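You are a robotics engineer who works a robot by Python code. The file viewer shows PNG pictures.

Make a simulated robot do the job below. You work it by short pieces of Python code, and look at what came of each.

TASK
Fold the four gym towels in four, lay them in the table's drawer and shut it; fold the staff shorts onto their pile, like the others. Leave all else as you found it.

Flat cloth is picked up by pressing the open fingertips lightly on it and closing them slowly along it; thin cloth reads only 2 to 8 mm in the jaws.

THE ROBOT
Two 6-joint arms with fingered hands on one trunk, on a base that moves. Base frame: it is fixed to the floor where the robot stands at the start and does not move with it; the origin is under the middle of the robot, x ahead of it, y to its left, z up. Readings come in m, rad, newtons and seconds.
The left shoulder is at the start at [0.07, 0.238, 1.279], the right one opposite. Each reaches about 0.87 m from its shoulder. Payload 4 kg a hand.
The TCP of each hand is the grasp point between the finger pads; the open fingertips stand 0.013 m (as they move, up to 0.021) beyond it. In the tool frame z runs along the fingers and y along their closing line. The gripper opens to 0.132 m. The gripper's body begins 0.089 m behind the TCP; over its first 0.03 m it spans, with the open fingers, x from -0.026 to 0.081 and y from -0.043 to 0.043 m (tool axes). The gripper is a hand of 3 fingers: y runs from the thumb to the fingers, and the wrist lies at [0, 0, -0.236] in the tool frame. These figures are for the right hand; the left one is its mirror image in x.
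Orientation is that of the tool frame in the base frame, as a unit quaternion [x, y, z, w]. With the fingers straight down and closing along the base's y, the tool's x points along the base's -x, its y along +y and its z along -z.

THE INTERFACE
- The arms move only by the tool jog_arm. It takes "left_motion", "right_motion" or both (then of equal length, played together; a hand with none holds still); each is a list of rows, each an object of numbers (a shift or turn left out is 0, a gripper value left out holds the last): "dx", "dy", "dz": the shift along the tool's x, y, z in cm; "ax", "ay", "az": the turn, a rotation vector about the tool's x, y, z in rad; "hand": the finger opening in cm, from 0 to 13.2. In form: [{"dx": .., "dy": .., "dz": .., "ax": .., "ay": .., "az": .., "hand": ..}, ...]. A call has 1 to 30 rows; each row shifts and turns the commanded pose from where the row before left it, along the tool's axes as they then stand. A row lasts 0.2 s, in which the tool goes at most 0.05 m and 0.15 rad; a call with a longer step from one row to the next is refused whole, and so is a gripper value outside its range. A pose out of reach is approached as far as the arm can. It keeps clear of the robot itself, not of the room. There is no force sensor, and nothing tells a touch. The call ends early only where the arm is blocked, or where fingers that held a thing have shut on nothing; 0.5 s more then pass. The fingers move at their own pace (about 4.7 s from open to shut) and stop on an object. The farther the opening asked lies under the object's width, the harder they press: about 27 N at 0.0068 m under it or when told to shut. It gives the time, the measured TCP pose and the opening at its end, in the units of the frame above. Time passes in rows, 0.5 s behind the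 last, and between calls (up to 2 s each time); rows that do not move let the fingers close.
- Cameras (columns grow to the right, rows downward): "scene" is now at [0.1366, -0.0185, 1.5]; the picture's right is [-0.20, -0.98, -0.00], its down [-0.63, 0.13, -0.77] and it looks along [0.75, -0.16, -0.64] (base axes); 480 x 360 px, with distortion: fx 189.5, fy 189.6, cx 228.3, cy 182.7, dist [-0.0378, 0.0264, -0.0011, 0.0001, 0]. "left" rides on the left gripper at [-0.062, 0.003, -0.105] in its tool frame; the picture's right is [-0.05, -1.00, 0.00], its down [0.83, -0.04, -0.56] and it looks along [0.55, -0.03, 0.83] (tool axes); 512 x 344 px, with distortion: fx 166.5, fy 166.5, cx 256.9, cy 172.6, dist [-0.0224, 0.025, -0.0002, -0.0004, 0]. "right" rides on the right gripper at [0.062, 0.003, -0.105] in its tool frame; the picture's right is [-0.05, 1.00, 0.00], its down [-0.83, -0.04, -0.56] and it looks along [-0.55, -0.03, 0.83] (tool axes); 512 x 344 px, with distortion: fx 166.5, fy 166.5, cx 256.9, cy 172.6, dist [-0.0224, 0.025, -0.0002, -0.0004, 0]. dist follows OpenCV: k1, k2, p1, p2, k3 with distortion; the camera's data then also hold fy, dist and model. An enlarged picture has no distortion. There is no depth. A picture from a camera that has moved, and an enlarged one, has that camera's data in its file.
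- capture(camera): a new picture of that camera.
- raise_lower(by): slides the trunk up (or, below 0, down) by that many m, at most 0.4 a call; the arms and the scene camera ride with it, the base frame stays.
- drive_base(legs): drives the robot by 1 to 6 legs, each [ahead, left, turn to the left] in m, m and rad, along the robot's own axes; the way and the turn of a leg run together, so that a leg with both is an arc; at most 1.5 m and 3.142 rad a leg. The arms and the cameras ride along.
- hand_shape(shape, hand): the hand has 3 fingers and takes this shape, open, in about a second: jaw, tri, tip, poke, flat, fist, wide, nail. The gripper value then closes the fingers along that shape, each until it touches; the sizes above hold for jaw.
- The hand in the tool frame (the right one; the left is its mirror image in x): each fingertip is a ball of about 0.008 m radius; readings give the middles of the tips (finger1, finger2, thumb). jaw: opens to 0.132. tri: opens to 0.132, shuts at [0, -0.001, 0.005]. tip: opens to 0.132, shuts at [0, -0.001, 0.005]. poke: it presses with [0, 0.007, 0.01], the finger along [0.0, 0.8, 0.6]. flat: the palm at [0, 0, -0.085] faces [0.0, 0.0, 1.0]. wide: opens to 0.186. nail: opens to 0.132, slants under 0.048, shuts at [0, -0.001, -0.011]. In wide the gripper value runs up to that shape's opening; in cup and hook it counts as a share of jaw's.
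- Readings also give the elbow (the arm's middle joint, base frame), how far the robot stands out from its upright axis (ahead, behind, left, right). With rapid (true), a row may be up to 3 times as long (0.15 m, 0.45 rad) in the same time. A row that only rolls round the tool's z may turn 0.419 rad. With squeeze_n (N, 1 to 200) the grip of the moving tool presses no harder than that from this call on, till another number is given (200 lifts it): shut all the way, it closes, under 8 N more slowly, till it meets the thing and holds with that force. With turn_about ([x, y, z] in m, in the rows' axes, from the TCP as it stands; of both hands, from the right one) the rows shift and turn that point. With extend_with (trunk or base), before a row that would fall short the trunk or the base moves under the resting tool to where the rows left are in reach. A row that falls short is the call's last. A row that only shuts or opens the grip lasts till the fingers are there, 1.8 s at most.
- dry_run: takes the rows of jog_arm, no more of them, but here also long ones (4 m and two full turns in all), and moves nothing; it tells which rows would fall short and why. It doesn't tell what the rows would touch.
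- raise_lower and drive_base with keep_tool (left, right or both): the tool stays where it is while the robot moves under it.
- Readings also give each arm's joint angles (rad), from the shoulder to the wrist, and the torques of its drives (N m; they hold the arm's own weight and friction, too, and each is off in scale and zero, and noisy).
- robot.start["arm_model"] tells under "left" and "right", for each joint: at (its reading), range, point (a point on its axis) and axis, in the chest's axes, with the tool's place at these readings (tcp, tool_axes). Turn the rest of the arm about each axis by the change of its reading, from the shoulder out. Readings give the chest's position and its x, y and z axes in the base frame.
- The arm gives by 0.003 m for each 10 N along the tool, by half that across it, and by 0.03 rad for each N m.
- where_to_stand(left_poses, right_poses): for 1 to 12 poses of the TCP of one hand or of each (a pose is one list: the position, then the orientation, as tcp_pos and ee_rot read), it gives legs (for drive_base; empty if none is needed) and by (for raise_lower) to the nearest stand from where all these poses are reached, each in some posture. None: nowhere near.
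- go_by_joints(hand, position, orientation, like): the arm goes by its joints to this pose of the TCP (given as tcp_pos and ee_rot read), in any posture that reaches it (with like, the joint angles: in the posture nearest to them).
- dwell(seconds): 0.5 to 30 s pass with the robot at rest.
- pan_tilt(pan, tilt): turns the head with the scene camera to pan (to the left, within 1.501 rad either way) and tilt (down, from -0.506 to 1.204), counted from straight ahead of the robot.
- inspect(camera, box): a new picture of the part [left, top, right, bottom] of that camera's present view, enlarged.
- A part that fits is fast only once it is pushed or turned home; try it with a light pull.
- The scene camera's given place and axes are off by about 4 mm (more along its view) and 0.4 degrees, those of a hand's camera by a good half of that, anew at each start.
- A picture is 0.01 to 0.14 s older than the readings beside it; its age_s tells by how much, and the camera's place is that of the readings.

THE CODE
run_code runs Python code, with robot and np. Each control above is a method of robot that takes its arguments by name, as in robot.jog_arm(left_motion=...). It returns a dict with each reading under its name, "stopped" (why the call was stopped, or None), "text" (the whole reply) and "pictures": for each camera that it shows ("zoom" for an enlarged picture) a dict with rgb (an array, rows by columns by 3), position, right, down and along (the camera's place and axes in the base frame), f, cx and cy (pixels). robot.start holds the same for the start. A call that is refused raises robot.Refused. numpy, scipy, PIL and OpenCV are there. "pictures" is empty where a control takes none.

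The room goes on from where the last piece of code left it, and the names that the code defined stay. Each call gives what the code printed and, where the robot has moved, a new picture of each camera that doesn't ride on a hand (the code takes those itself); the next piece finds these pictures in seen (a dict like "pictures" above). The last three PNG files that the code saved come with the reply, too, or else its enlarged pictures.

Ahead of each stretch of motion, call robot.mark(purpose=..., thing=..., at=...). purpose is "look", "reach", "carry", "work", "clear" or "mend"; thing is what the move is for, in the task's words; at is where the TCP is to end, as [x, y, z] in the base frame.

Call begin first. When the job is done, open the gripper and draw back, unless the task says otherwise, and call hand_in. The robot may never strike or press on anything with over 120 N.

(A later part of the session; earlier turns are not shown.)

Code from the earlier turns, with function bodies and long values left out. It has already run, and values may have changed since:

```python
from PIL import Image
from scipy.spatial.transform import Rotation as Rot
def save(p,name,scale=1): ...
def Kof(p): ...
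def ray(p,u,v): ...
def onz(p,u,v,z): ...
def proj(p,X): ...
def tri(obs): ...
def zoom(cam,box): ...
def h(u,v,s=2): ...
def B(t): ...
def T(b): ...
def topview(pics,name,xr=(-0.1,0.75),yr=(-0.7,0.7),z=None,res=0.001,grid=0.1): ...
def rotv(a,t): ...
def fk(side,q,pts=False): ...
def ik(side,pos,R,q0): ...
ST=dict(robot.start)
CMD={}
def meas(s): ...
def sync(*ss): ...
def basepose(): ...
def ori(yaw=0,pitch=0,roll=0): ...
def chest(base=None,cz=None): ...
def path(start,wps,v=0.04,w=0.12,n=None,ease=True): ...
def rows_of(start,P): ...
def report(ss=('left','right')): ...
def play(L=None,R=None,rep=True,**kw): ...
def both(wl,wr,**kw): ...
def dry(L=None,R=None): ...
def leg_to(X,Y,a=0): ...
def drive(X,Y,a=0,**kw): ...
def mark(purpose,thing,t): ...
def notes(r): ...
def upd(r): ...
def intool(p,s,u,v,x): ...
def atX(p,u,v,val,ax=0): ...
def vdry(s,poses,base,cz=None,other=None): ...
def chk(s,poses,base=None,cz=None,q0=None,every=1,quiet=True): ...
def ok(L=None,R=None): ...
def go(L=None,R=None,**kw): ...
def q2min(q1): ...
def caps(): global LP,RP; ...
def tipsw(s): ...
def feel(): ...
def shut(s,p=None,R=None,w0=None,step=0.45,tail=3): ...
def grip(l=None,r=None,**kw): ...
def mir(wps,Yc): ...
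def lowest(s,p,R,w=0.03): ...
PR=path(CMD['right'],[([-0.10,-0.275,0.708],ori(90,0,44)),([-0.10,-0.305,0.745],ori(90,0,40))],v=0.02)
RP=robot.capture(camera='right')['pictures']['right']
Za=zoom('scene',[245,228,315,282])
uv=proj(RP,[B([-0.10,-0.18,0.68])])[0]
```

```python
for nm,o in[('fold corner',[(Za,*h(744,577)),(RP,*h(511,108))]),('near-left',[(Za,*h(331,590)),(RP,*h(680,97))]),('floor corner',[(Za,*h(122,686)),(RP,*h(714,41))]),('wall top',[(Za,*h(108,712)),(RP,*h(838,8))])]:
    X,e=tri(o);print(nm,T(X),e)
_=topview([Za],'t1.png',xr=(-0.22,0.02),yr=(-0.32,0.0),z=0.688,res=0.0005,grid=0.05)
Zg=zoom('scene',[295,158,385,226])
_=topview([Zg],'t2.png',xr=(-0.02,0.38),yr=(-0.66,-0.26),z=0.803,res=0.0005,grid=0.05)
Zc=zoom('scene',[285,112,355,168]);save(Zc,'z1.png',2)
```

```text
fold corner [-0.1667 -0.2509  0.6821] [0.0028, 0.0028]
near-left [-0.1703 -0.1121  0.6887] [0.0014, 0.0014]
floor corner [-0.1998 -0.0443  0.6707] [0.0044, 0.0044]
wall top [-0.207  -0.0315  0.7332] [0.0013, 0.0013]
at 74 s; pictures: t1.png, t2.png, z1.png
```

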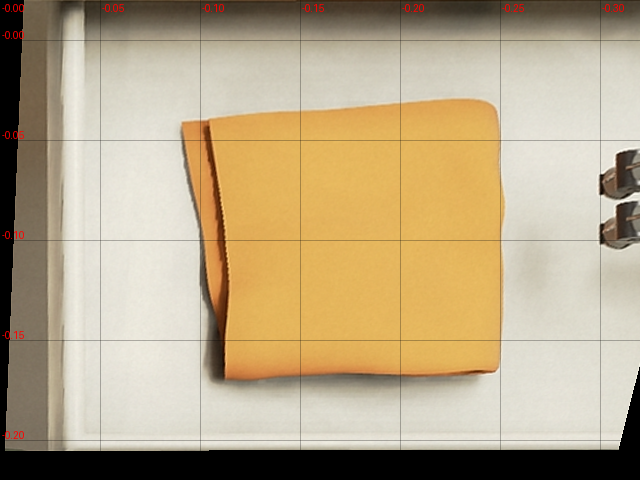

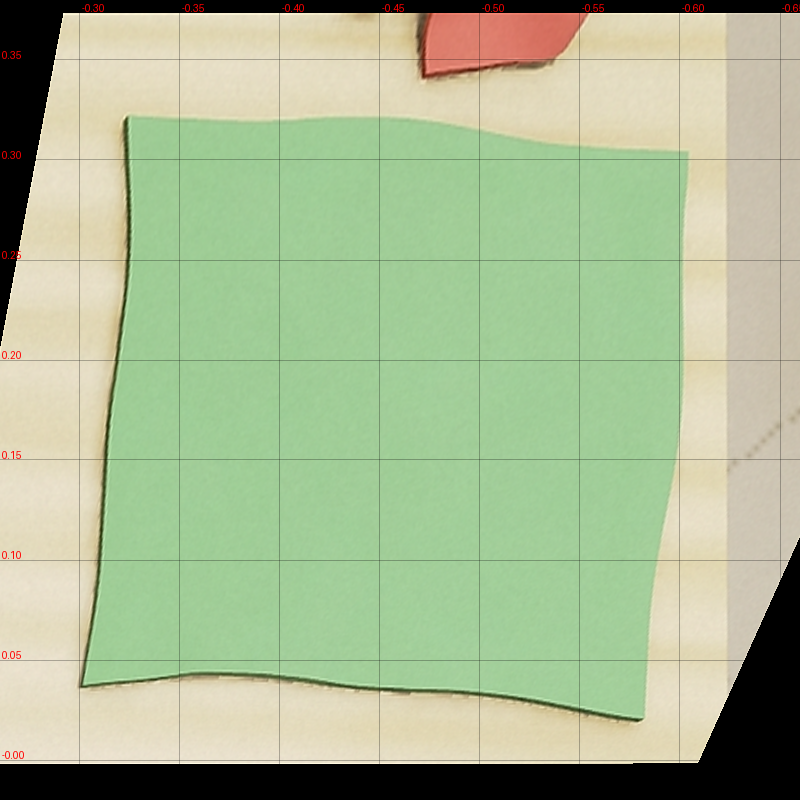

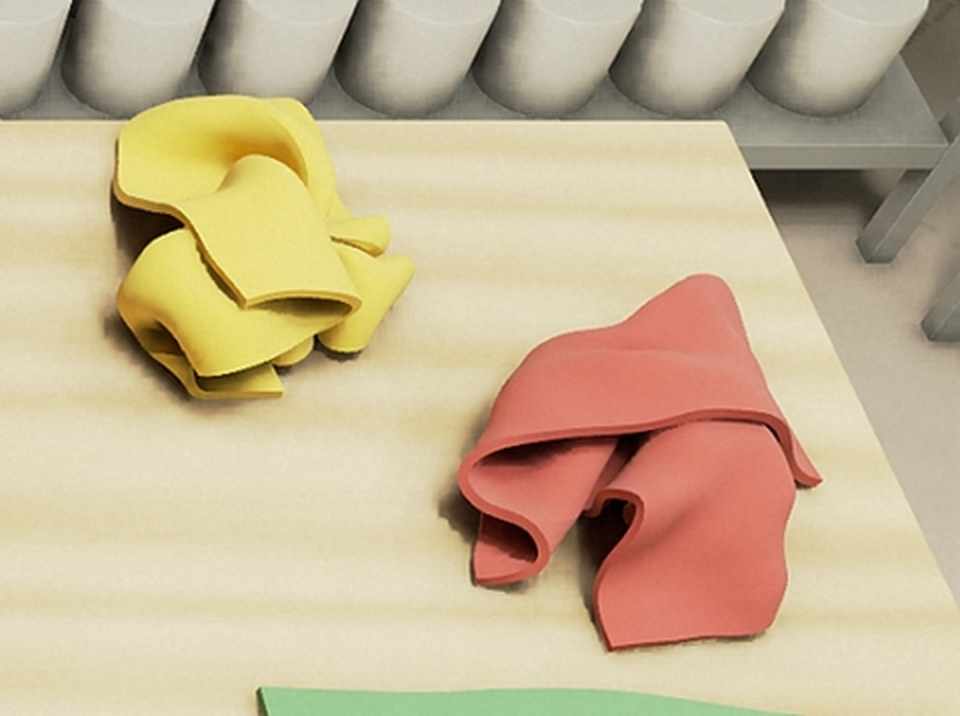

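```python
def rf(p,R=None,base=None):
    b=basepose() if base is None else base
    Rz=Rot.from_euler('z',b[2]).as_matrix()
    P=Rz@np.asarray(p,float)+[b[0],b[1],0]
    return P if R is None else (P,Rz@R)
mark('reach','green gym towel',[0.16,-0.57,0.865])
wl=[(*rf([0.55,0.13,0.865],ori(0,7,-9)),3.3)]
wr=[([-0.095,-0.28,0.85],ori(70,10,30),3.0),(*rf([0.55,-0.13,0.865],ori(0,7,9)),3.3)]
PL,PR=both(wl,wr,v=0.04,w=0.12)
print(len(PR),chk('left',PL),chk('right',PR),min(lowest('right',x[0],x[1])[0] for x in PR if x[0][0]>-0.06))
go(PL,PR)
drive(-0.408,-0.415,-0.07)
caps()
topview([LP],'t1.png',xr=(-0.02,0.38),yr=(-0.45,-0.22),z=0.808,res=0.0005,grid=0.05)
topview([RP],'t2.png',xr=(-0.02,0.38),yr=(-0.68,-0.45),z=0.803,res=0.0005,grid=0.05)
Image.fromarray(np.concatenate([np.array(Image.open('t1.png')),np.array(Image.open('t2.png'))],1)).save('t3.png')
Zg=zoom('scene',[185,155,275,228])
_=topview([Zg],'t2.png',xr=(-0.02,0.38),yr=(-0.68,-0.22),z=0.803,res=0.0005,grid=0.05)
```

```text
16 err 0.000 lim 0.24 body -0.01 step 0.07 err 0.000 lim 0.23 body 0.00 step 0.28 0.8385
DRY: left hand would fall short: row 14, 15 (row 14: the arm would meet the robot's body; short by 0.006 m and 0.035 rad; another posture of the arm reaches the last pose; with extend_with the robot looks for a place from which the rows are in reach)
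Traceback (most recent call last):
  File "code41", line 11, in <module>
    go(PL,PR)
    ~~^^^^^^^
  File "code20", line 13, in go
    if not ok(L,R): raise RuntimeError('dry run failed')
                    ^^^^^^^^^^^^^^^^^^^^^^^^^^^^^^^^^^^^
RuntimeError: dry run failed
at 74 s; pictures: scene
```

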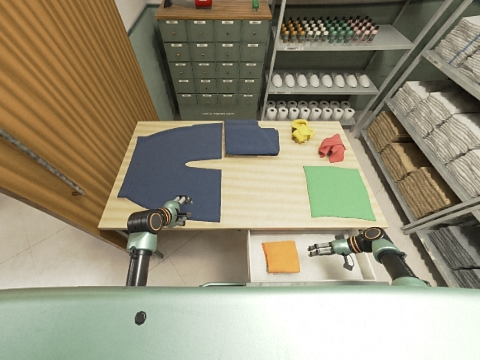

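```python
wl=[(*rf([0.57,0.13,0.865],ori(0,6,-10)),3.3)]
wr=[([-0.095,-0.28,0.85],ori(70,10,30),3.0),(*rf([0.57,-0.13,0.865],ori(0,6,10)),3.3)]
PL,PR=both(wl,wr,v=0.04,w=0.12)
print(len(PR),chk('left',PL),chk('right',PR))
go(PL,PR)
drive(-0.408,-0.415,-0.07)
LP=robot.capture(camera='left')['pictures']['left'];RP=robot.capture(camera='right')['pictures']['right']
def top_np(p,xr,yr,z,res=0.0005,grid=0.05):
    topview([p] if isinstance(p,dict) else p,'/tmp/_t.png',xr=xr,yr=yr,z=z,res=res,grid=grid);return np.array(Image.open('/tmp/_t.png'))
a=top_np(LP,(-0.02,0.38),(-0.47,-0.24),0.807);b=top_np(RP,(-0.02,0.38),(-0.68,-0.45),0.802)
Zg=zoom('scene',[185,155,275,228])
_=topview([Zg],'t2.png',xr=(-0.02,0.38),yr=(-0.68,-0.22),z=0.803,res=0.0005,grid=0.05)
Image.fromarray(np.concatenate([a,b],1)).save('t3.png')
```

```text
16 err 0.000 lim 0.26 body 0.02 step 0.09 err 0.000 lim 0.25 body 0.05 step 0.28
left pos [0.1678 0.1921 0.865 ] err mm [ 0.1 -0.9  0. ] rot [-0.    -0.002 -0.003] w 0.032 q [ 0.42 -0.15  1.24  0.03 -1.54  0.04]
right pos [ 0.169  -0.0681  0.8647] err mm [ 0.7 -1.1 -0.3] rot [ 0.002 -0.001 -0.001] w 0.032 q [ 0.42 -0.14  1.24  0.04 -1.54  0.04]
base [-0.402   0.0616  0.0025] chest z 1.3785 t 77.6
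base [-0.4053 -0.4063 -0.0755]
at 81 s; pictures: scene, _t.png, t2.png, t3.png
```

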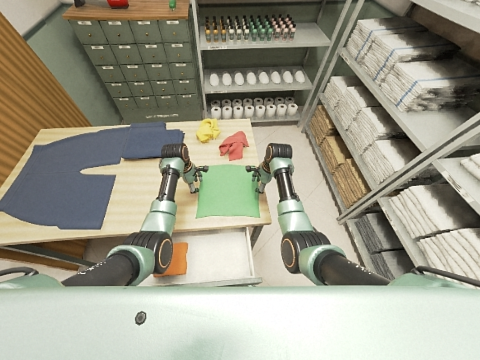

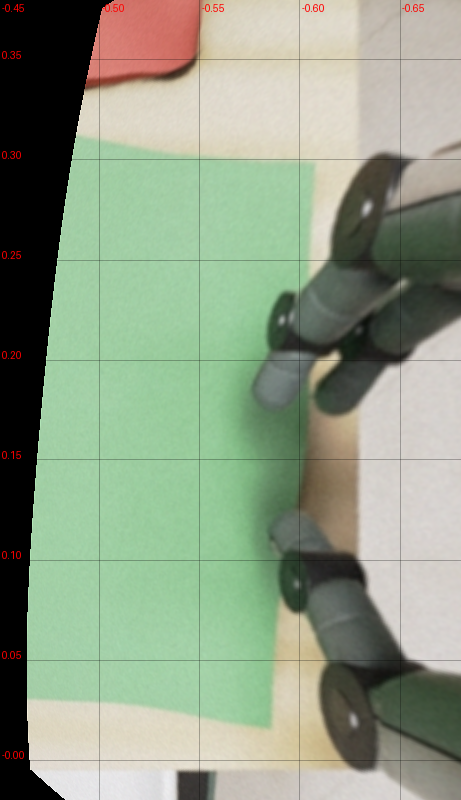

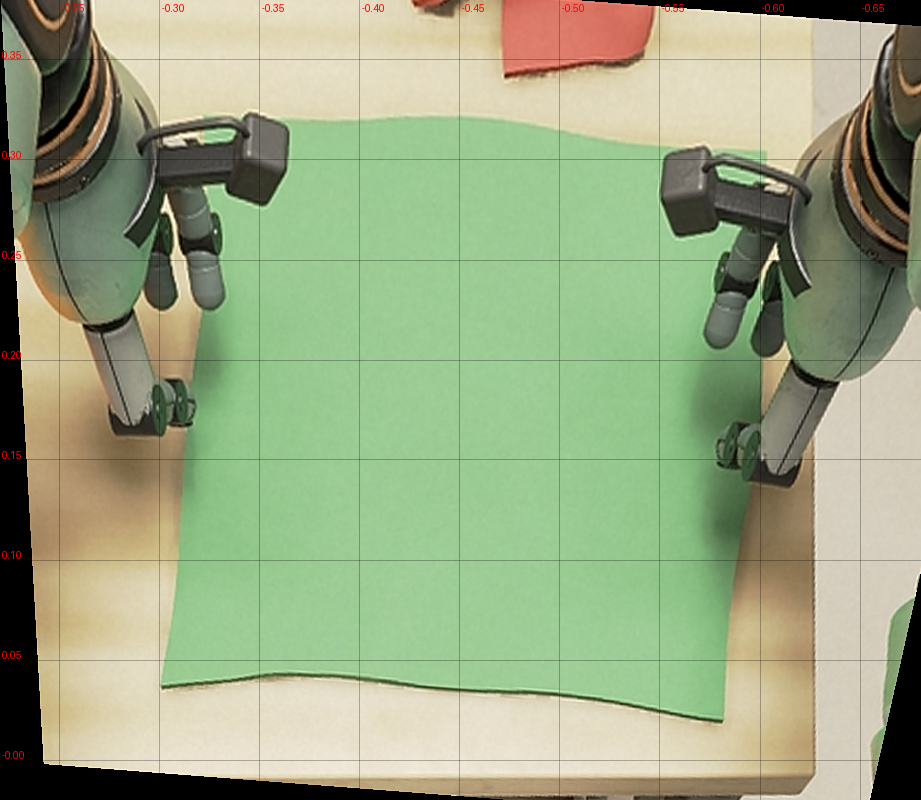

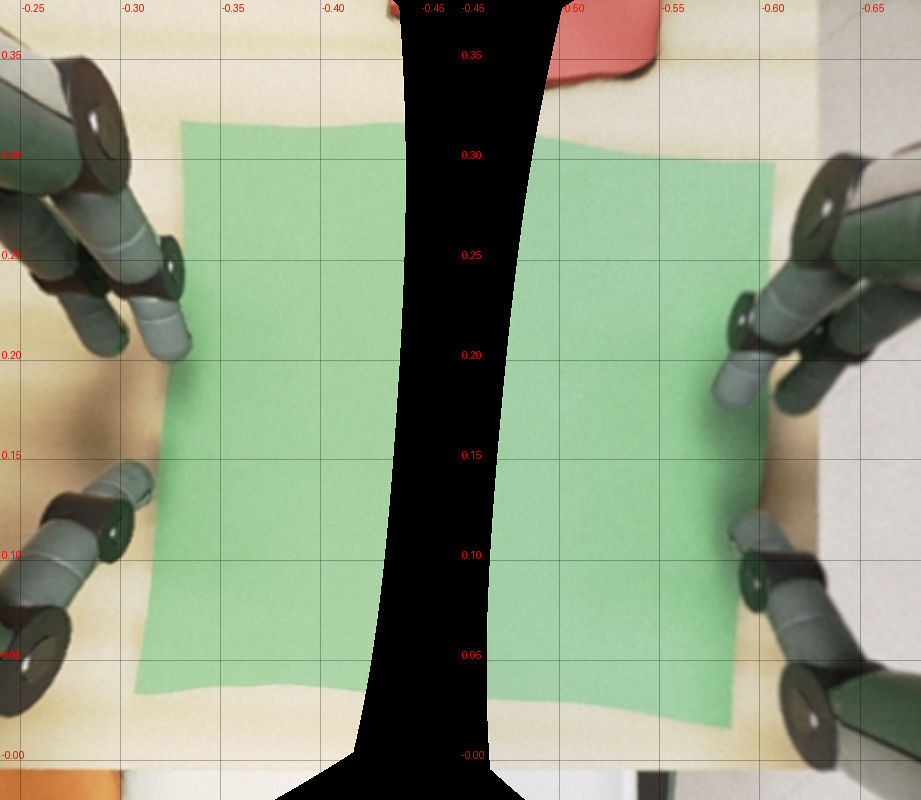

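```python
def top_np(p,xr,yr,z,res=0.0005,grid=0.05):
    topview([p] if isinstance(p,dict) else p,'/tmp/_t.bmp',xr=xr,yr=yr,z=z,res=res,grid=grid);return np.array(Image.open('/tmp/_t.bmp'))
def ori2(s,yaw,lean,w,extra=0.0003):
    """upright hand, closing along yaw; lean (deg) about the closing axis, inward; the thumb is levelled with the lower finger"""
    th=np.degrees(np.arcsin((0.001+0.012*abs(np.sin(np.radians(lean)))+extra)/(max(w,1.0)/100+0.017)))
    return Rot.from_euler('z',yaw,degrees=True).as_matrix()@ori(0,th,lean if s=='right' else -lean)
def pinch_rows(s,g,yaw,lean,w0,step=0.4,extra=0.0003):
    ws=[w0]+list(np.arange(w0-step,0.9,-step))+[0.0]*4
    out=[]
    for i,w in enumerate(ws):
        out.append([np.asarray(g,float),ori2(s,yaw,lean,ws[max(0,i-1)],extra),float(w)])
    return out
def minlean(s,g,yaw,w=3.3,**kw):
    for L in range(0,30):
        t=chk(s,[(np.array(g),ori2(s,yaw,L,w)),(np.array(g)+[0,0,0.012],ori2(s,yaw,L,w)),(np.array(g),ori2(s,yaw,L,1.0))],**kw).split()
        if float(t[1])<0.001 and float(t[5])>=0.008: return L
gl=np.array([0.176,-0.344,0.8125]);gr=np.array([0.159,-0.581,0.8125])
ll,lr=minlean('left',gl,-4),minlean('right',gr,-4);print(ll,lr)
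mark('reach','green gym towel',gr)
PL,PR=both([(gl+[0,0,0.012],ori2('left',-4,ll,3.3)),(gl,ori2('left',-4,ll,3.3))],[(gr+[0,0,0.012],ori2('right',-4,lr,3.3)),(gr,ori2('right',-4,lr,3.3))],n=7)
PL+=pinch_rows('left',gl,-4,ll,3.3);PR+=pinch_rows('right',gr,-4,lr,3.3)
go(PL,PR);feel();caps()
save(zoom('scene',[185,155,275,228]),'za.png',2)
```

```text
3 0
left pos [ 0.1754 -0.3468  0.8146] err mm [-0.6 -2.8  2.1] rot [ 0.003 -0.002 -0.002] w 0.0103 q [ 0.53 -0.22  0.9  -0.15 -1.35  0.13]
right pos [ 0.1603 -0.5829  0.8147] err mm [ 1.3 -1.9  2.2] rot [ 0.005 -0.003  0.002] w 0.0107 q [ 0.56 -0.2   0.84 -0.17 -1.36  0.13]
base [-0.4091 -0.4092 -0.0785] chest z 1.3785 t 84.7
left tips [[-0.012, 0.0078, 0.0029], [0.0124, 0.0082, 0.0034], [0.0005, -0.007, 0.0009]] tq [10.62, -2.02, -0.1, 4.52, -0.31, -0.37, -0.02] tipz [0.8129 0.8112 0.8132]
right tips [[0.0111, 0.0076, 0.0028], [-0.0127, 0.0089, 0.0021], [0.0, -0.0081, 0.0015]] tq [12.27, -2.09, -0.43, 4.24, -0.25, 0.13, -0.01] tipz [0.8124 0.813  0.8128]
at 85 s; pictures: scene, l.png, r.png, za.png
```

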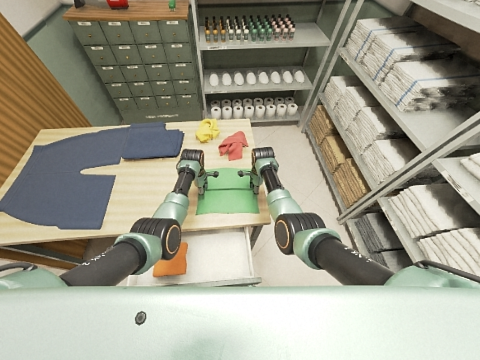

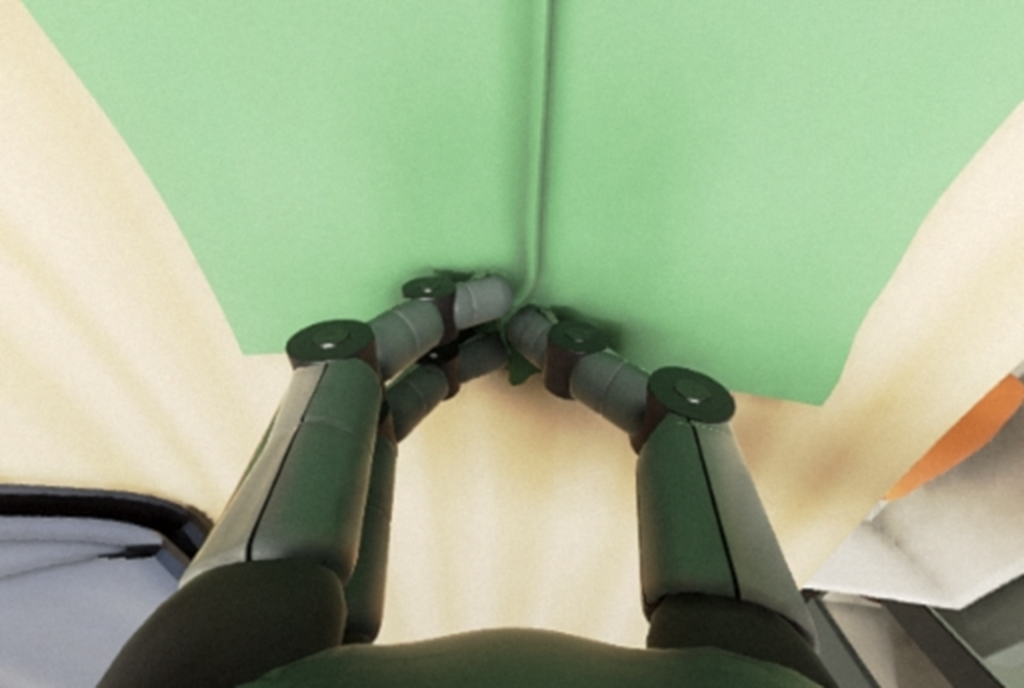

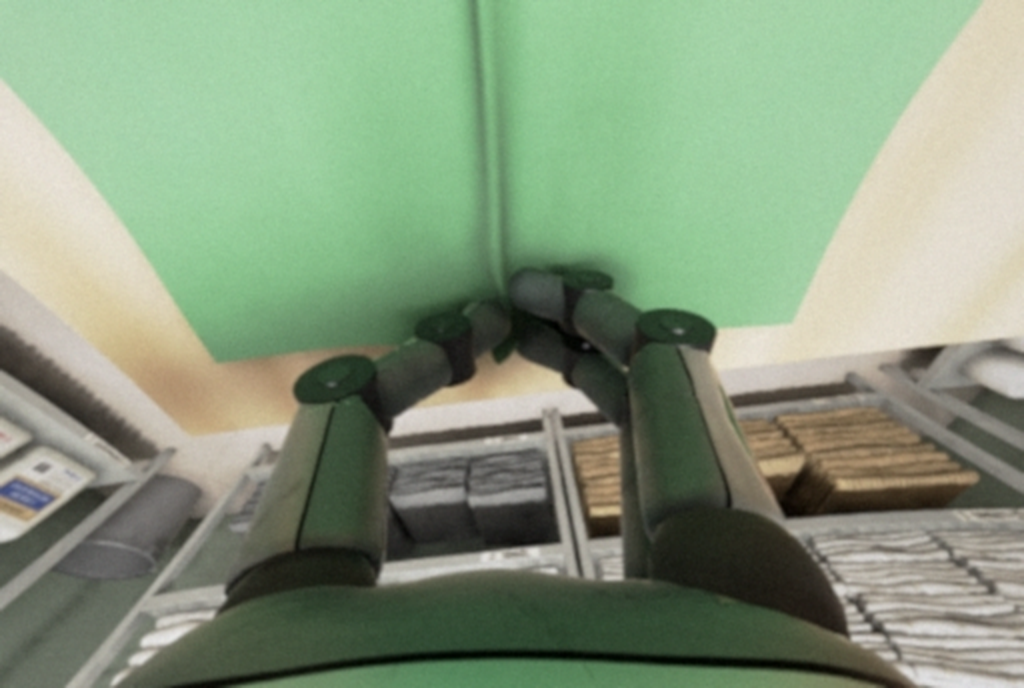

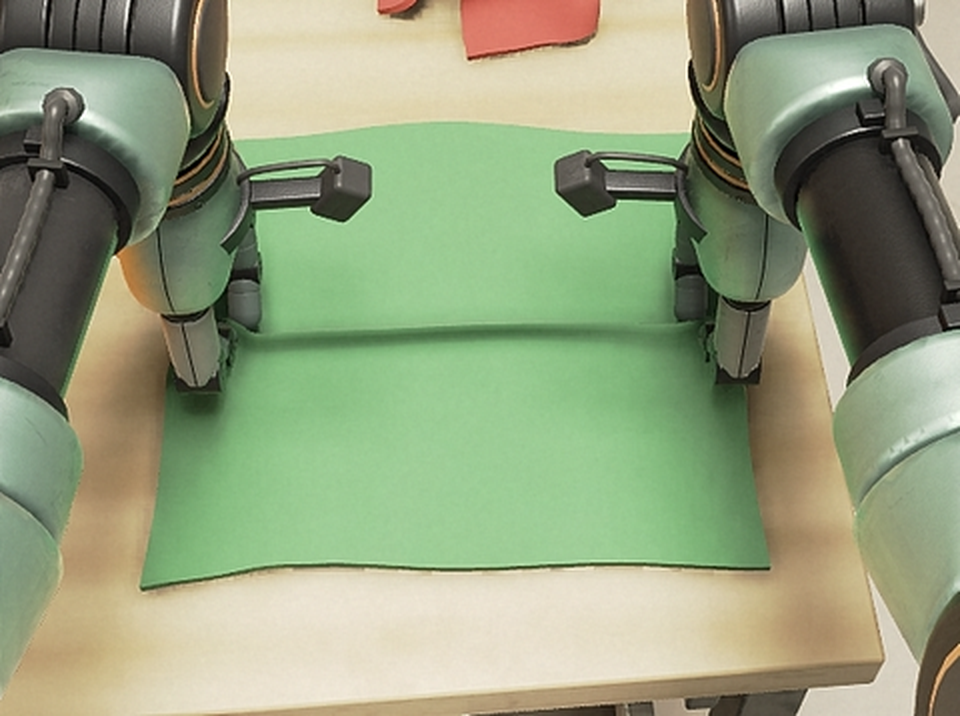

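```python
for nm,s,p,uv,z in[('L far','left',LP,(243,354),.807),('L near','left',LP,(822,406),.807),('R near','right',RP,(216,361),.802),('R far','right',RP,(794,323),.802)]:
    c=T(onz(p,*h(*uv),z));print(nm,c,np.linalg.norm((c-meas(s)[0])[:2]))
def fold_path(hs,x0,xup,xend,zup=0.955):
    """robot frame; hands at +-hs"""
    w1=[([x0+0.006,-hs,0.845],ori(0,6,7)),([(x0+xup)/2,-hs,zup-0.03],ori(0,15,13)),([xup,-hs,zup],ori(0,24,15))]
    d=xup-xend
    w2=[([xup-0.19*d,-hs,zup-0.025],ori(0,28,16)),([xup-0.55*d,-hs,0.873],ori(0,38,18)),([xup-0.87*d,-hs,0.836],ori(0,44,19)),([xend,-hs,0.829],ori(0,46,20))]
    return w1,w2
def to_t(ws,yoff=0,base=None):
    return [tuple(rf(np.array(w[0])+[0,yoff,0],w[1],base))+tuple(w[2:]) for w in ws]
hs=np.linalg.norm((meas('left')[0]-meas('right')[0])[:2])/2+0.001;print(hs)
w1,w2=fold_path(hs,0.578,0.675,0.51)
yo=-0.008
PL,PR=both(to_t(mir(w1,0),yo),to_t(w1,yo),v=0.022,w=0.08)
n=14
PL+=path(PL[-1],to_t(mir(w2,0),yo),n=n);PR+=path(PR[-1],to_t(w2,yo),n=n)
print(len(PL),chk('left',PL),chk('right',PR),PR[-1][0],PL[-1][0],PR[-n-1][0],ok(PL,PR))
```

```text
L far [ 0.2959 -0.3274  0.807 ] 0.12209990672953513
L near [ 0.0474 -0.308   0.807 ] 0.13375082176065342
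R near [ 0.0361 -0.5882  0.802 ] 0.12434466516440391
R far [ 0.2785 -0.6059  0.802 ] 0.12043043556857803
0.11927087553578021
24 err 0.000 lim 0.20 body 0.01 step 0.10 err 0.000 lim 0.20 body 0.03 step 0.13 [ 0.0894 -0.576   0.829 ] [ 0.1081 -0.3382  0.829 ] [ 0.2539 -0.5889  0.955 ] True
at 85 s; pictures: scene
```

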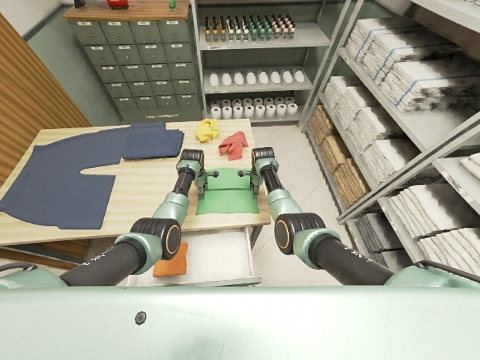

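```python
mark('work','green gym towel',PR[-1][0])
go(PL,PR)
print(ST['left_gripper_width'],ST['right_gripper_width'])
save(zoom('scene',[180,155,280,230]),'z1.png',2)
if min(ST['left_gripper_width'],ST['right_gripper_width'])>0.004:
    mark('clear','green gym towel',rf([0.45,-0.16,0.89]))
    grip(2.6,2.6)
    w3=[([0.475,-hs-0.008,0.836],ori(0,44,20)),([0.45,-hs-0.04,0.885],ori(0,35,17))]
    PL,PR=both(to_t(mir(w3,0),yo),to_t(w3,yo),v=0.02)
    go(PL,PR)
    Za=zoom('scene',[180,155,280,230]);save(Za,'za.png',2)
    _=topview([Za],'t1.png',xr=(0.0,0.35),yr=(-0.68,-0.22),z=0.807,res=0.0005,grid=0.05)
```

```text
left pos [ 0.1081 -0.3409  0.8288] err mm [ 0.  -2.7 -0.2] rot [ 0.004  0.002 -0.005] w 0.0085 q [-0.18 -0.13  1.6   0.43 -0.7  -0.46]
right pos [ 0.0892 -0.5787  0.828 ] err mm [-0.2 -2.7 -1. ] rot [-0.001 -0.    -0.001] w 0.0083 q [-0.18 -0.09  1.61  0.48 -0.7  -0.45]
base [-0.409  -0.4091 -0.0785] chest z 1.3785 t 90.0
0.0085 0.0083
left pos [ 0.0509 -0.2954  0.8855] err mm [-0.6 -1.8  0.5] rot [ 0.003 -0.002 -0.005] w 0.026 q [-0.3  -0.08  1.99  0.28 -1.11 -0.2 ]
right pos [ 0.0261 -0.6139  0.8846] err mm [-0.5 -2.7 -0.4] rot [ 0.002 -0.001  0.004] w 0.0245 q [-0.3  -0.    1.99  0.34 -1.09 -0.16]
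base [-0.409  -0.4091 -0.0785] chest z 1.3785 t 93.3
at 93 s; pictures: scene, z1.png, za.png, t1.png
```

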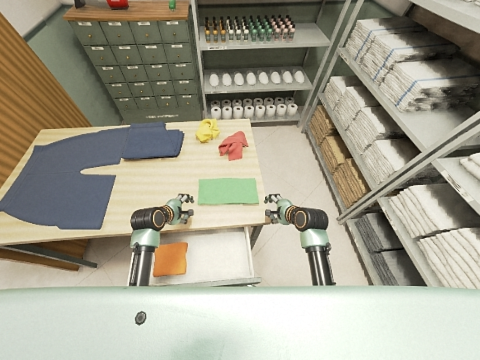

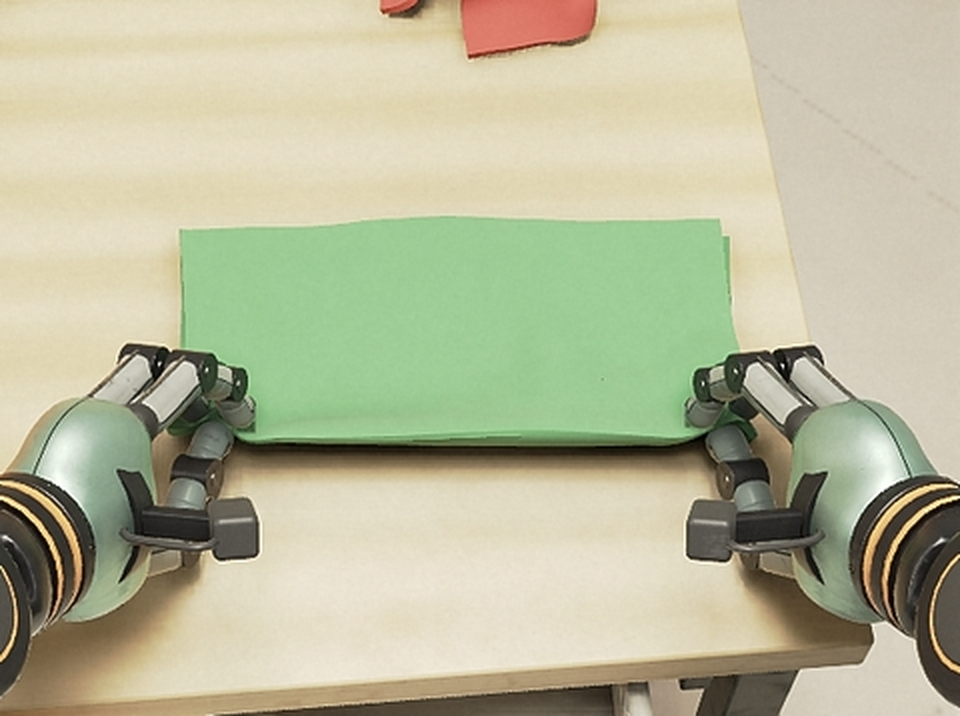

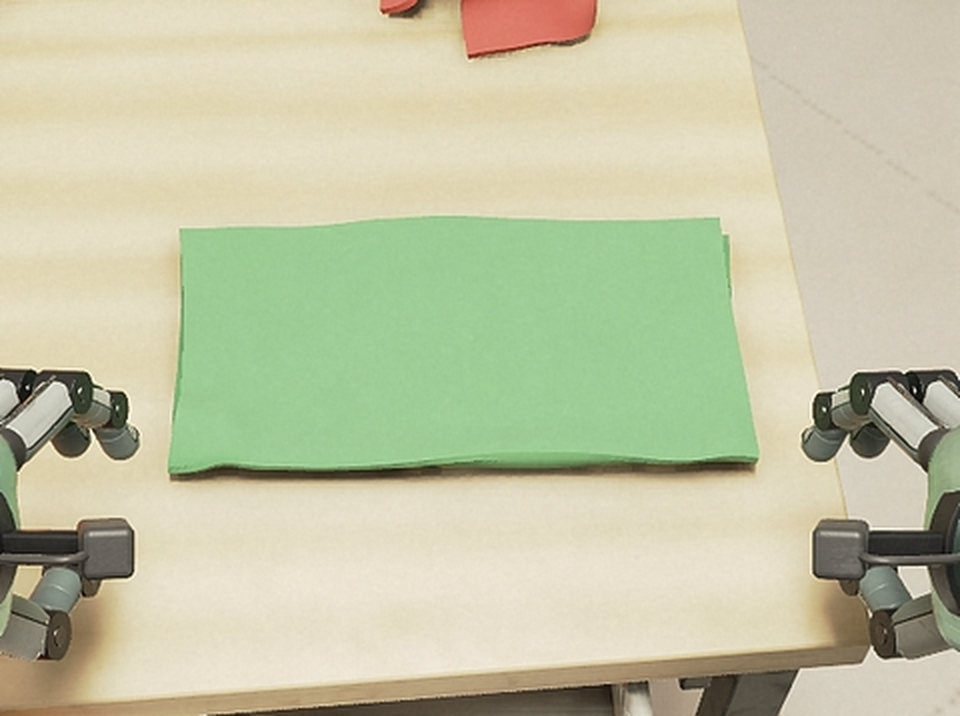

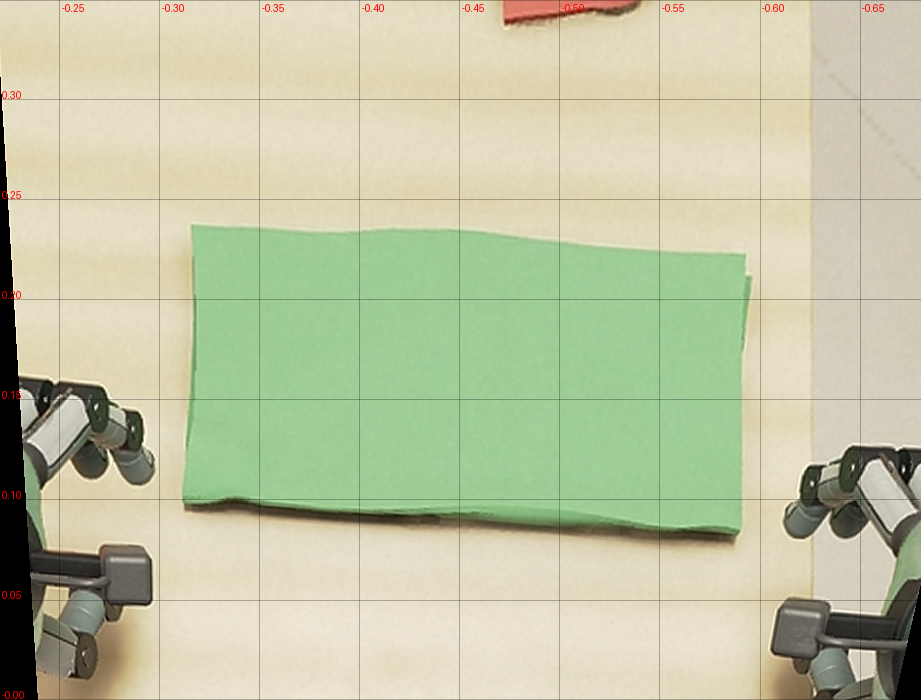

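```python
mark('reach','green gym towel',[0.158,-0.462,0.838])
drive(-0.419,-0.592,-0.0785)
Rg=ori2('left',-93,0,3.8)
PL=path(CMD['left'],[([0.125,-0.455,0.872],ori(-63,12,-10),3.8),([0.158,-0.462,0.838],Rg,3.8)],v=0.03,w=0.12)
print(len(PL),chk('left',PL))
go(L=PL);LP=robot.capture(camera='left')['pictures']['left'];save(LP,'l.png',2)
_=topview([LP],'t1.png',xr=(0.0,0.35),yr=(-0.68,-0.22),z=0.811,res=0.0005,grid=0.05)
```

```text
base [-0.4187 -0.593  -0.0785]
16 err 0.000 lim 0.29 body 0.09 step 0.12
left pos [ 0.1579 -0.462   0.8378] err mm [-0.1  0.  -0.2] rot [-0.003  0.004 -0.002] w 0.037 q [ 0.5  -0.11  1.04 -0.07 -1.54 -1.49]
base [-0.4188 -0.5929 -0.0785] chest z 1.3785 t 98.8
at 99 s; pictures: scene, l.png, t1.png
```

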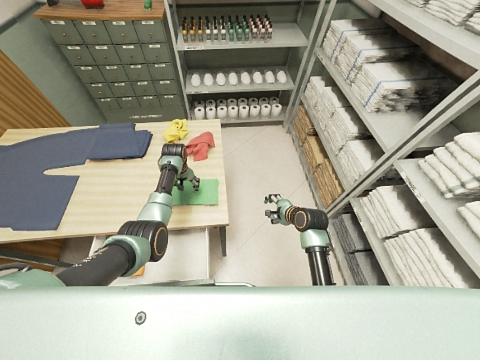

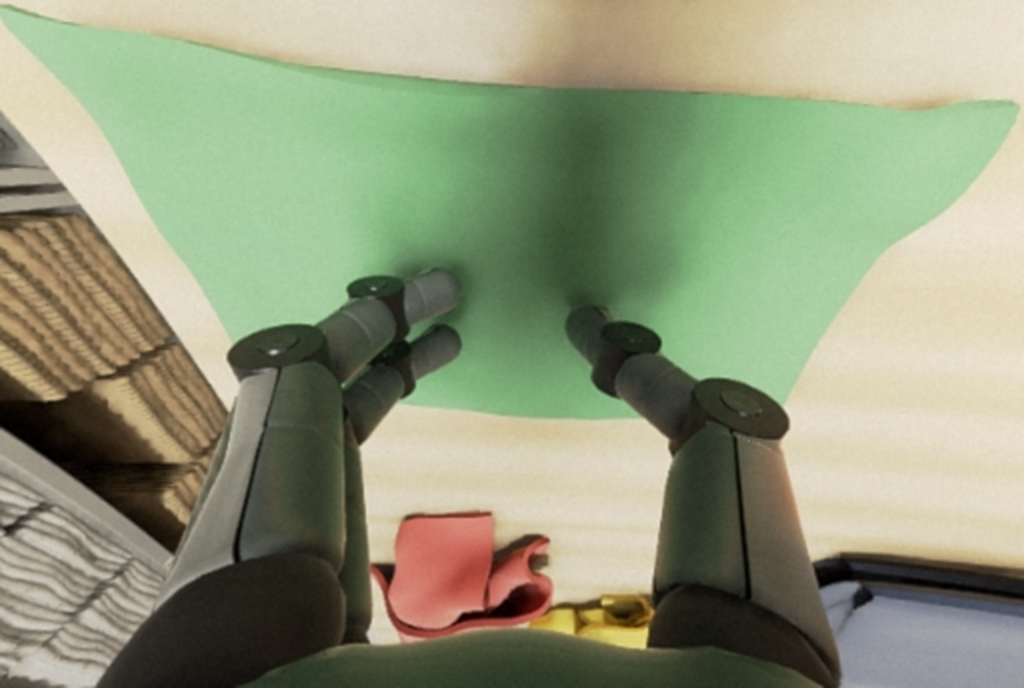

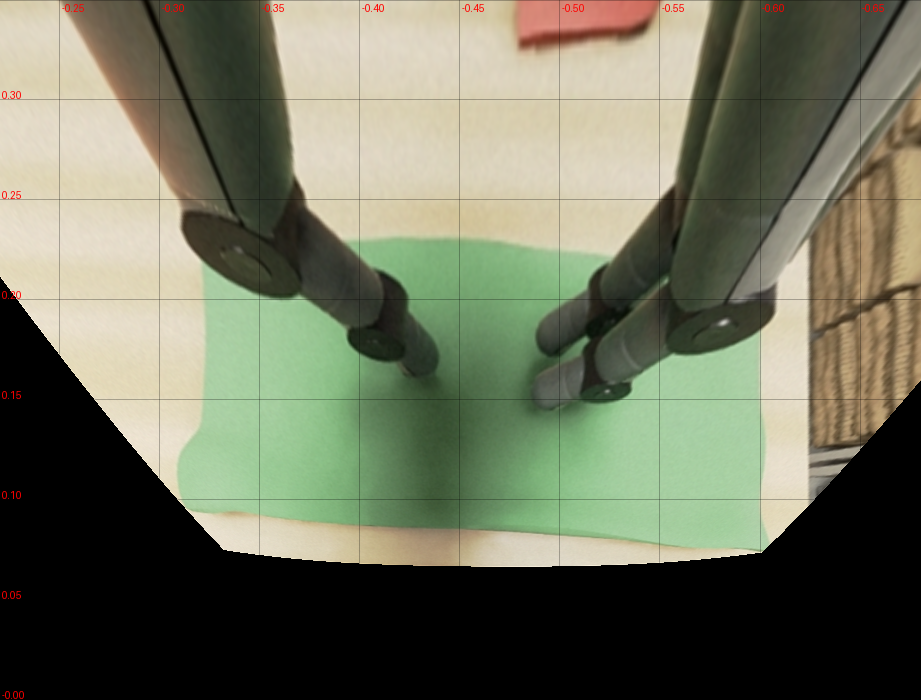

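```python
g=np.array([0.156,-0.464,0.8145])
mark('work','green gym towel',g)
PL=path(CMD['left'],[(g+[0,0,0.009],Rg),(g,Rg)],n=5)
PL+=pinch_rows('left',g,-93,0,3.8)
go(L=PL);feel();LP=robot.capture(camera='left')['pictures']['left'];save(LP,'l.png',2)
if ST['left_gripper_width']>0.0105:
    mark('work','green gym towel',[0.145,-0.465,0.975])
    PL=path(CMD['left'],[([0.156,-0.464,0.87],ori(-93,2,-3)),([0.145,-0.465,0.975],ori(-92,8,-8))],v=0.018)
    go(L=PL);LP=robot.capture(camera='left')['pictures']['left'];save(LP,'l2.png',2)
    save(zoom('scene',[150,140,240,210]),'za.png',2)
```

```text
left pos [ 0.1574 -0.464   0.8174] err mm [1.4 0.  2.9] rot [ 0.002 -0.001  0.   ] w 0.014 q [ 0.51 -0.1   0.96 -0.04 -1.47 -1.49]
base [-0.4188 -0.5929 -0.0785] chest z 1.3785 t 102.6
left tips [[-0.0121, 0.0089, 0.0031], [0.0122, 0.0108, 0.0029], [0.0002, -0.0093, 0.0011]] tq [9.62, -0.59, 0.08, 4.1, -0.07, -0.31, 0.01] tipz [0.8147 0.815  0.8159]
right tips [[0.0125, 0.0215, 0.0049], [-0.012, 0.0205, 0.0061], [0.0001, -0.0219, 0.0043]] tq [3.04, -0.35, -0.43, 6.02, 0.32, 0.57, 0.02] tipz [0.896  0.8886 0.8686]
left pos [ 0.145  -0.4641  0.9748] err mm [-0.   0.9 -0.2] rot [ 0.002  0.003 -0.   ] w 0.012 q [ 0.39 -0.1   1.64  0.02 -1.88 -1.49]
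base [-0.4188 -0.5929 -0.0785] chest z 1.3785 t 105.3
at 106 s; pictures: scene, l.png, l2.png, za.png
```

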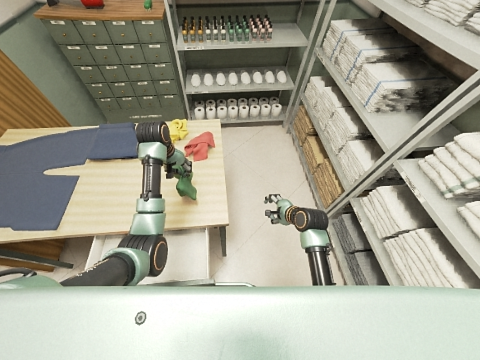

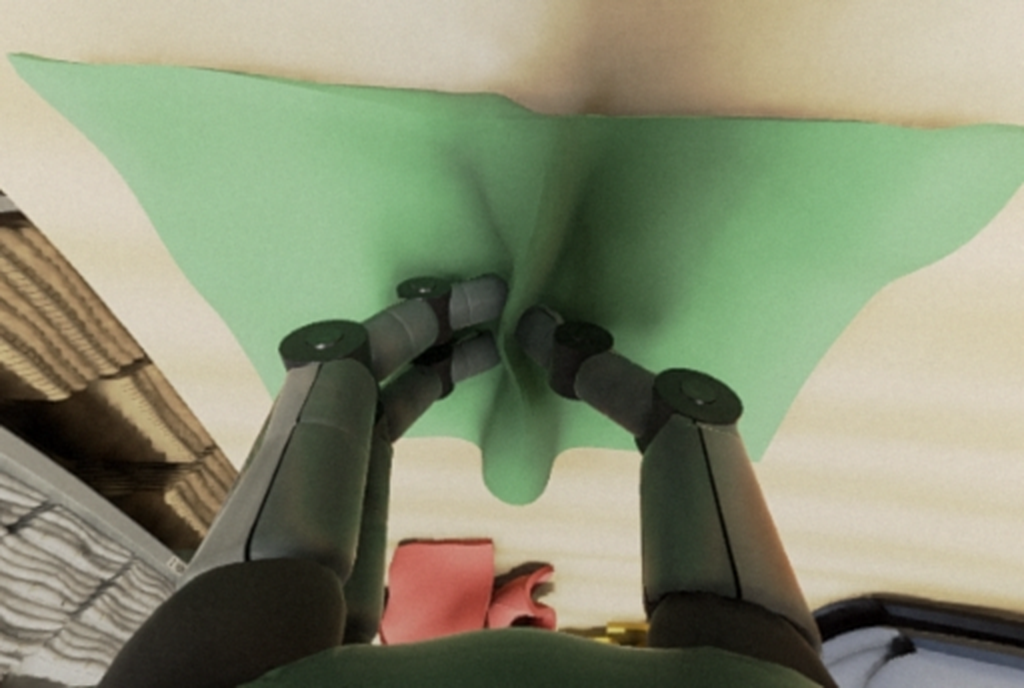

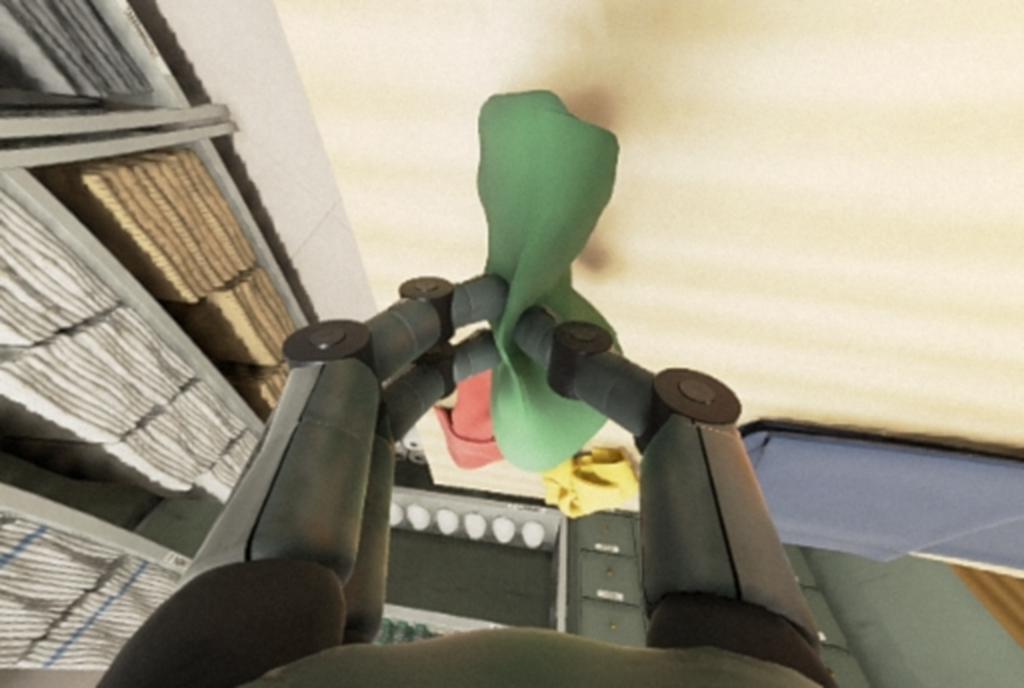

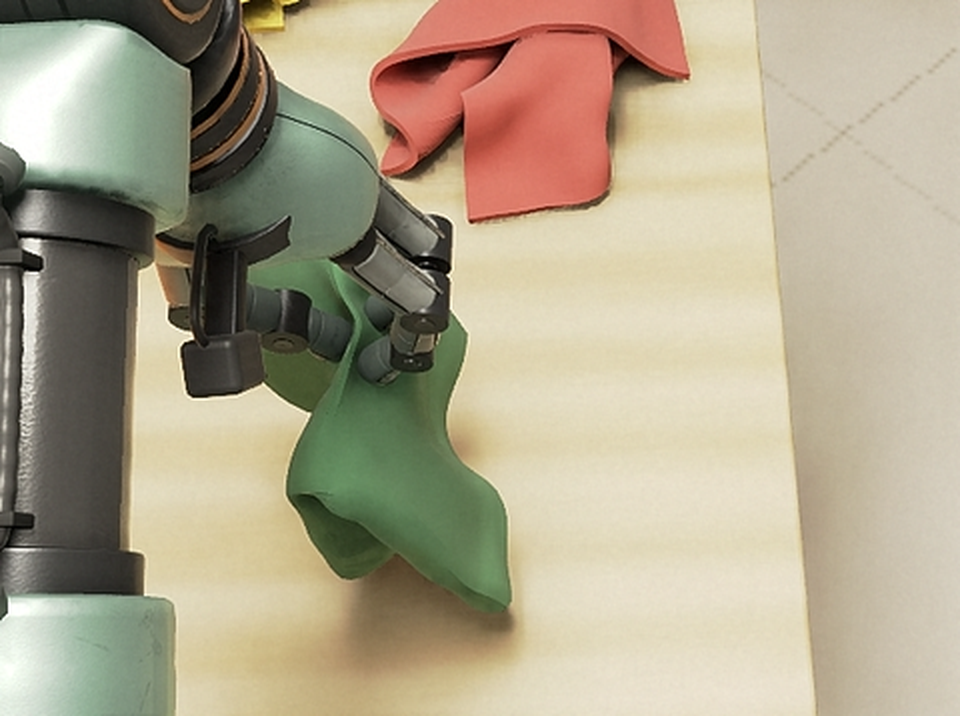

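```python
mark('carry','green gym towel',[-0.10,-0.335,0.703])
PL=path(CMD['left'],[([0.02,-0.468,0.98],ori(-90,12,-16)),([-0.085,-0.472,0.93],ori(-90,6,-20)),([-0.10,-0.476,0.84],ori(-90,0,-24))],v=0.027)
PL+=path(PL[-1],[([-0.10,-0.455,0.808],ori(-90,0,-27)),([-0.10,-0.415,0.778],ori(-90,0,-31)),([-0.10,-0.375,0.738],ori(-90,0,-36)),([-0.10,-0.345,0.71],ori(-90,0,-39)),([-0.10,-0.335,0.703],ori(-90,0,-40))],v=0.016)
print(len(PL),chk('left',PL),lowest('left',PL[-1][0],PL[-1][1],0.012))
go(L=PL);LP=robot.capture(camera='left')['pictures']['left'];save(LP,'l.png',2)
save(zoom('scene',[110,220,215,295]),'za.png',2)
```

```text
30 err 0.000 lim 0.09 body 0.05 step 0.12 (np.float64(0.6823), 2)
left pos [-0.1005 -0.3343  0.7033] err mm [-0.5  0.7  0.3] rot [-0.003  0.003  0.002] w 0.0083 q [-0.18  0.41  1.1   1.25 -1.21 -2.08]
base [-0.4188 -0.5929 -0.0785] chest z 1.3785 t 113.0
at 114 s; pictures: scene, l.png, za.png
```

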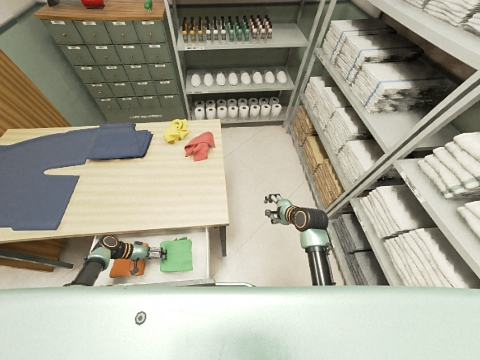

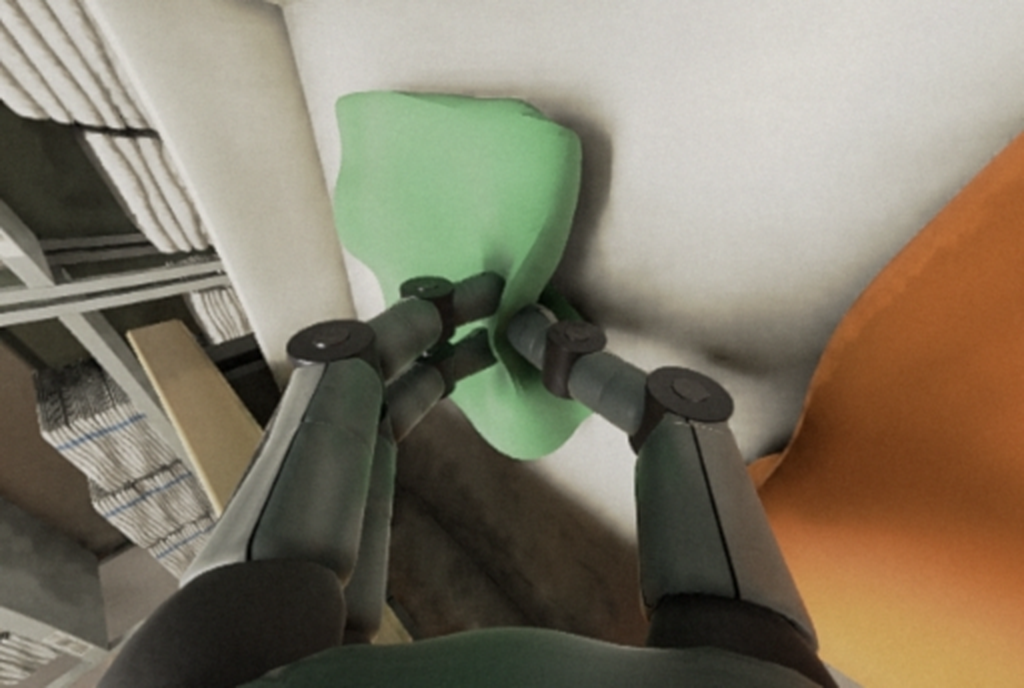

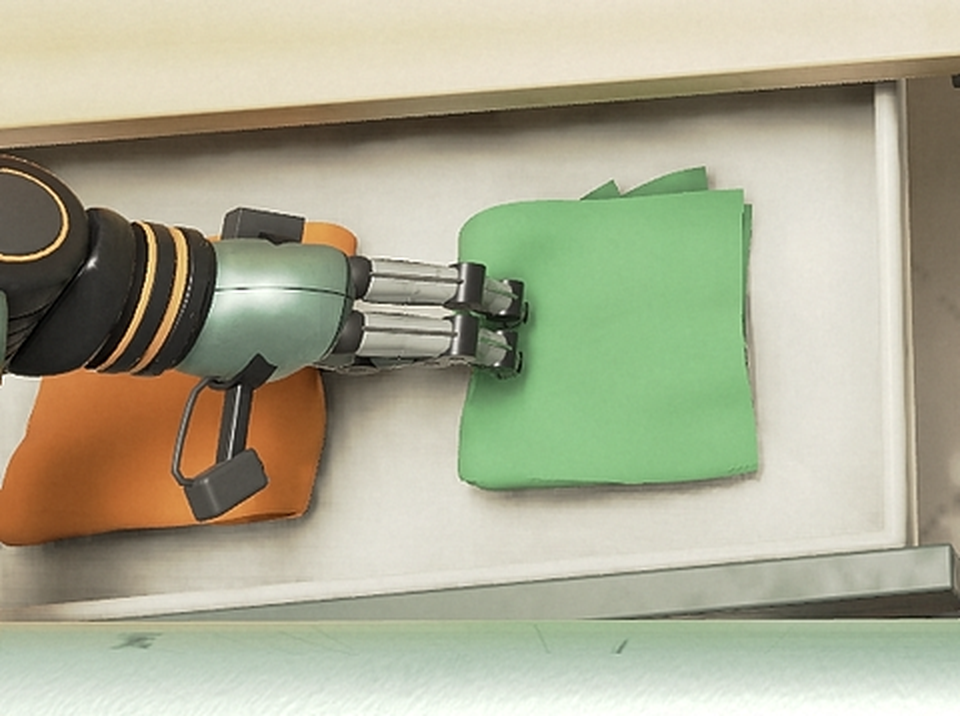

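```python
feel()
save(zoom('left',[205,120,315,240]),'z1.png',2)
save(zoom('scene',[155,230,205,275]),'za.png',2)
```

```text
left tips [[-0.0123, 0.0098, 0.0037], [0.0117, 0.0114, 0.0057], [0.0002, -0.0071, 0.0004]] tq [1.77, 6.04, -0.03, 4.01, 0.32, -0.33, 0.05] tipz [0.7068 0.7063 0.6984]
right tips [[0.0125, 0.0215, 0.0049], [-0.012, 0.0205, 0.0061], [0.0001, -0.0219, 0.0043]] tq [3.21, -0.43, -0.37, 5.97, 0.31, 0.6, 0.0] tipz [0.8961 0.8887 0.8685]
at 116 s; pictures: z1.png, za.png
```

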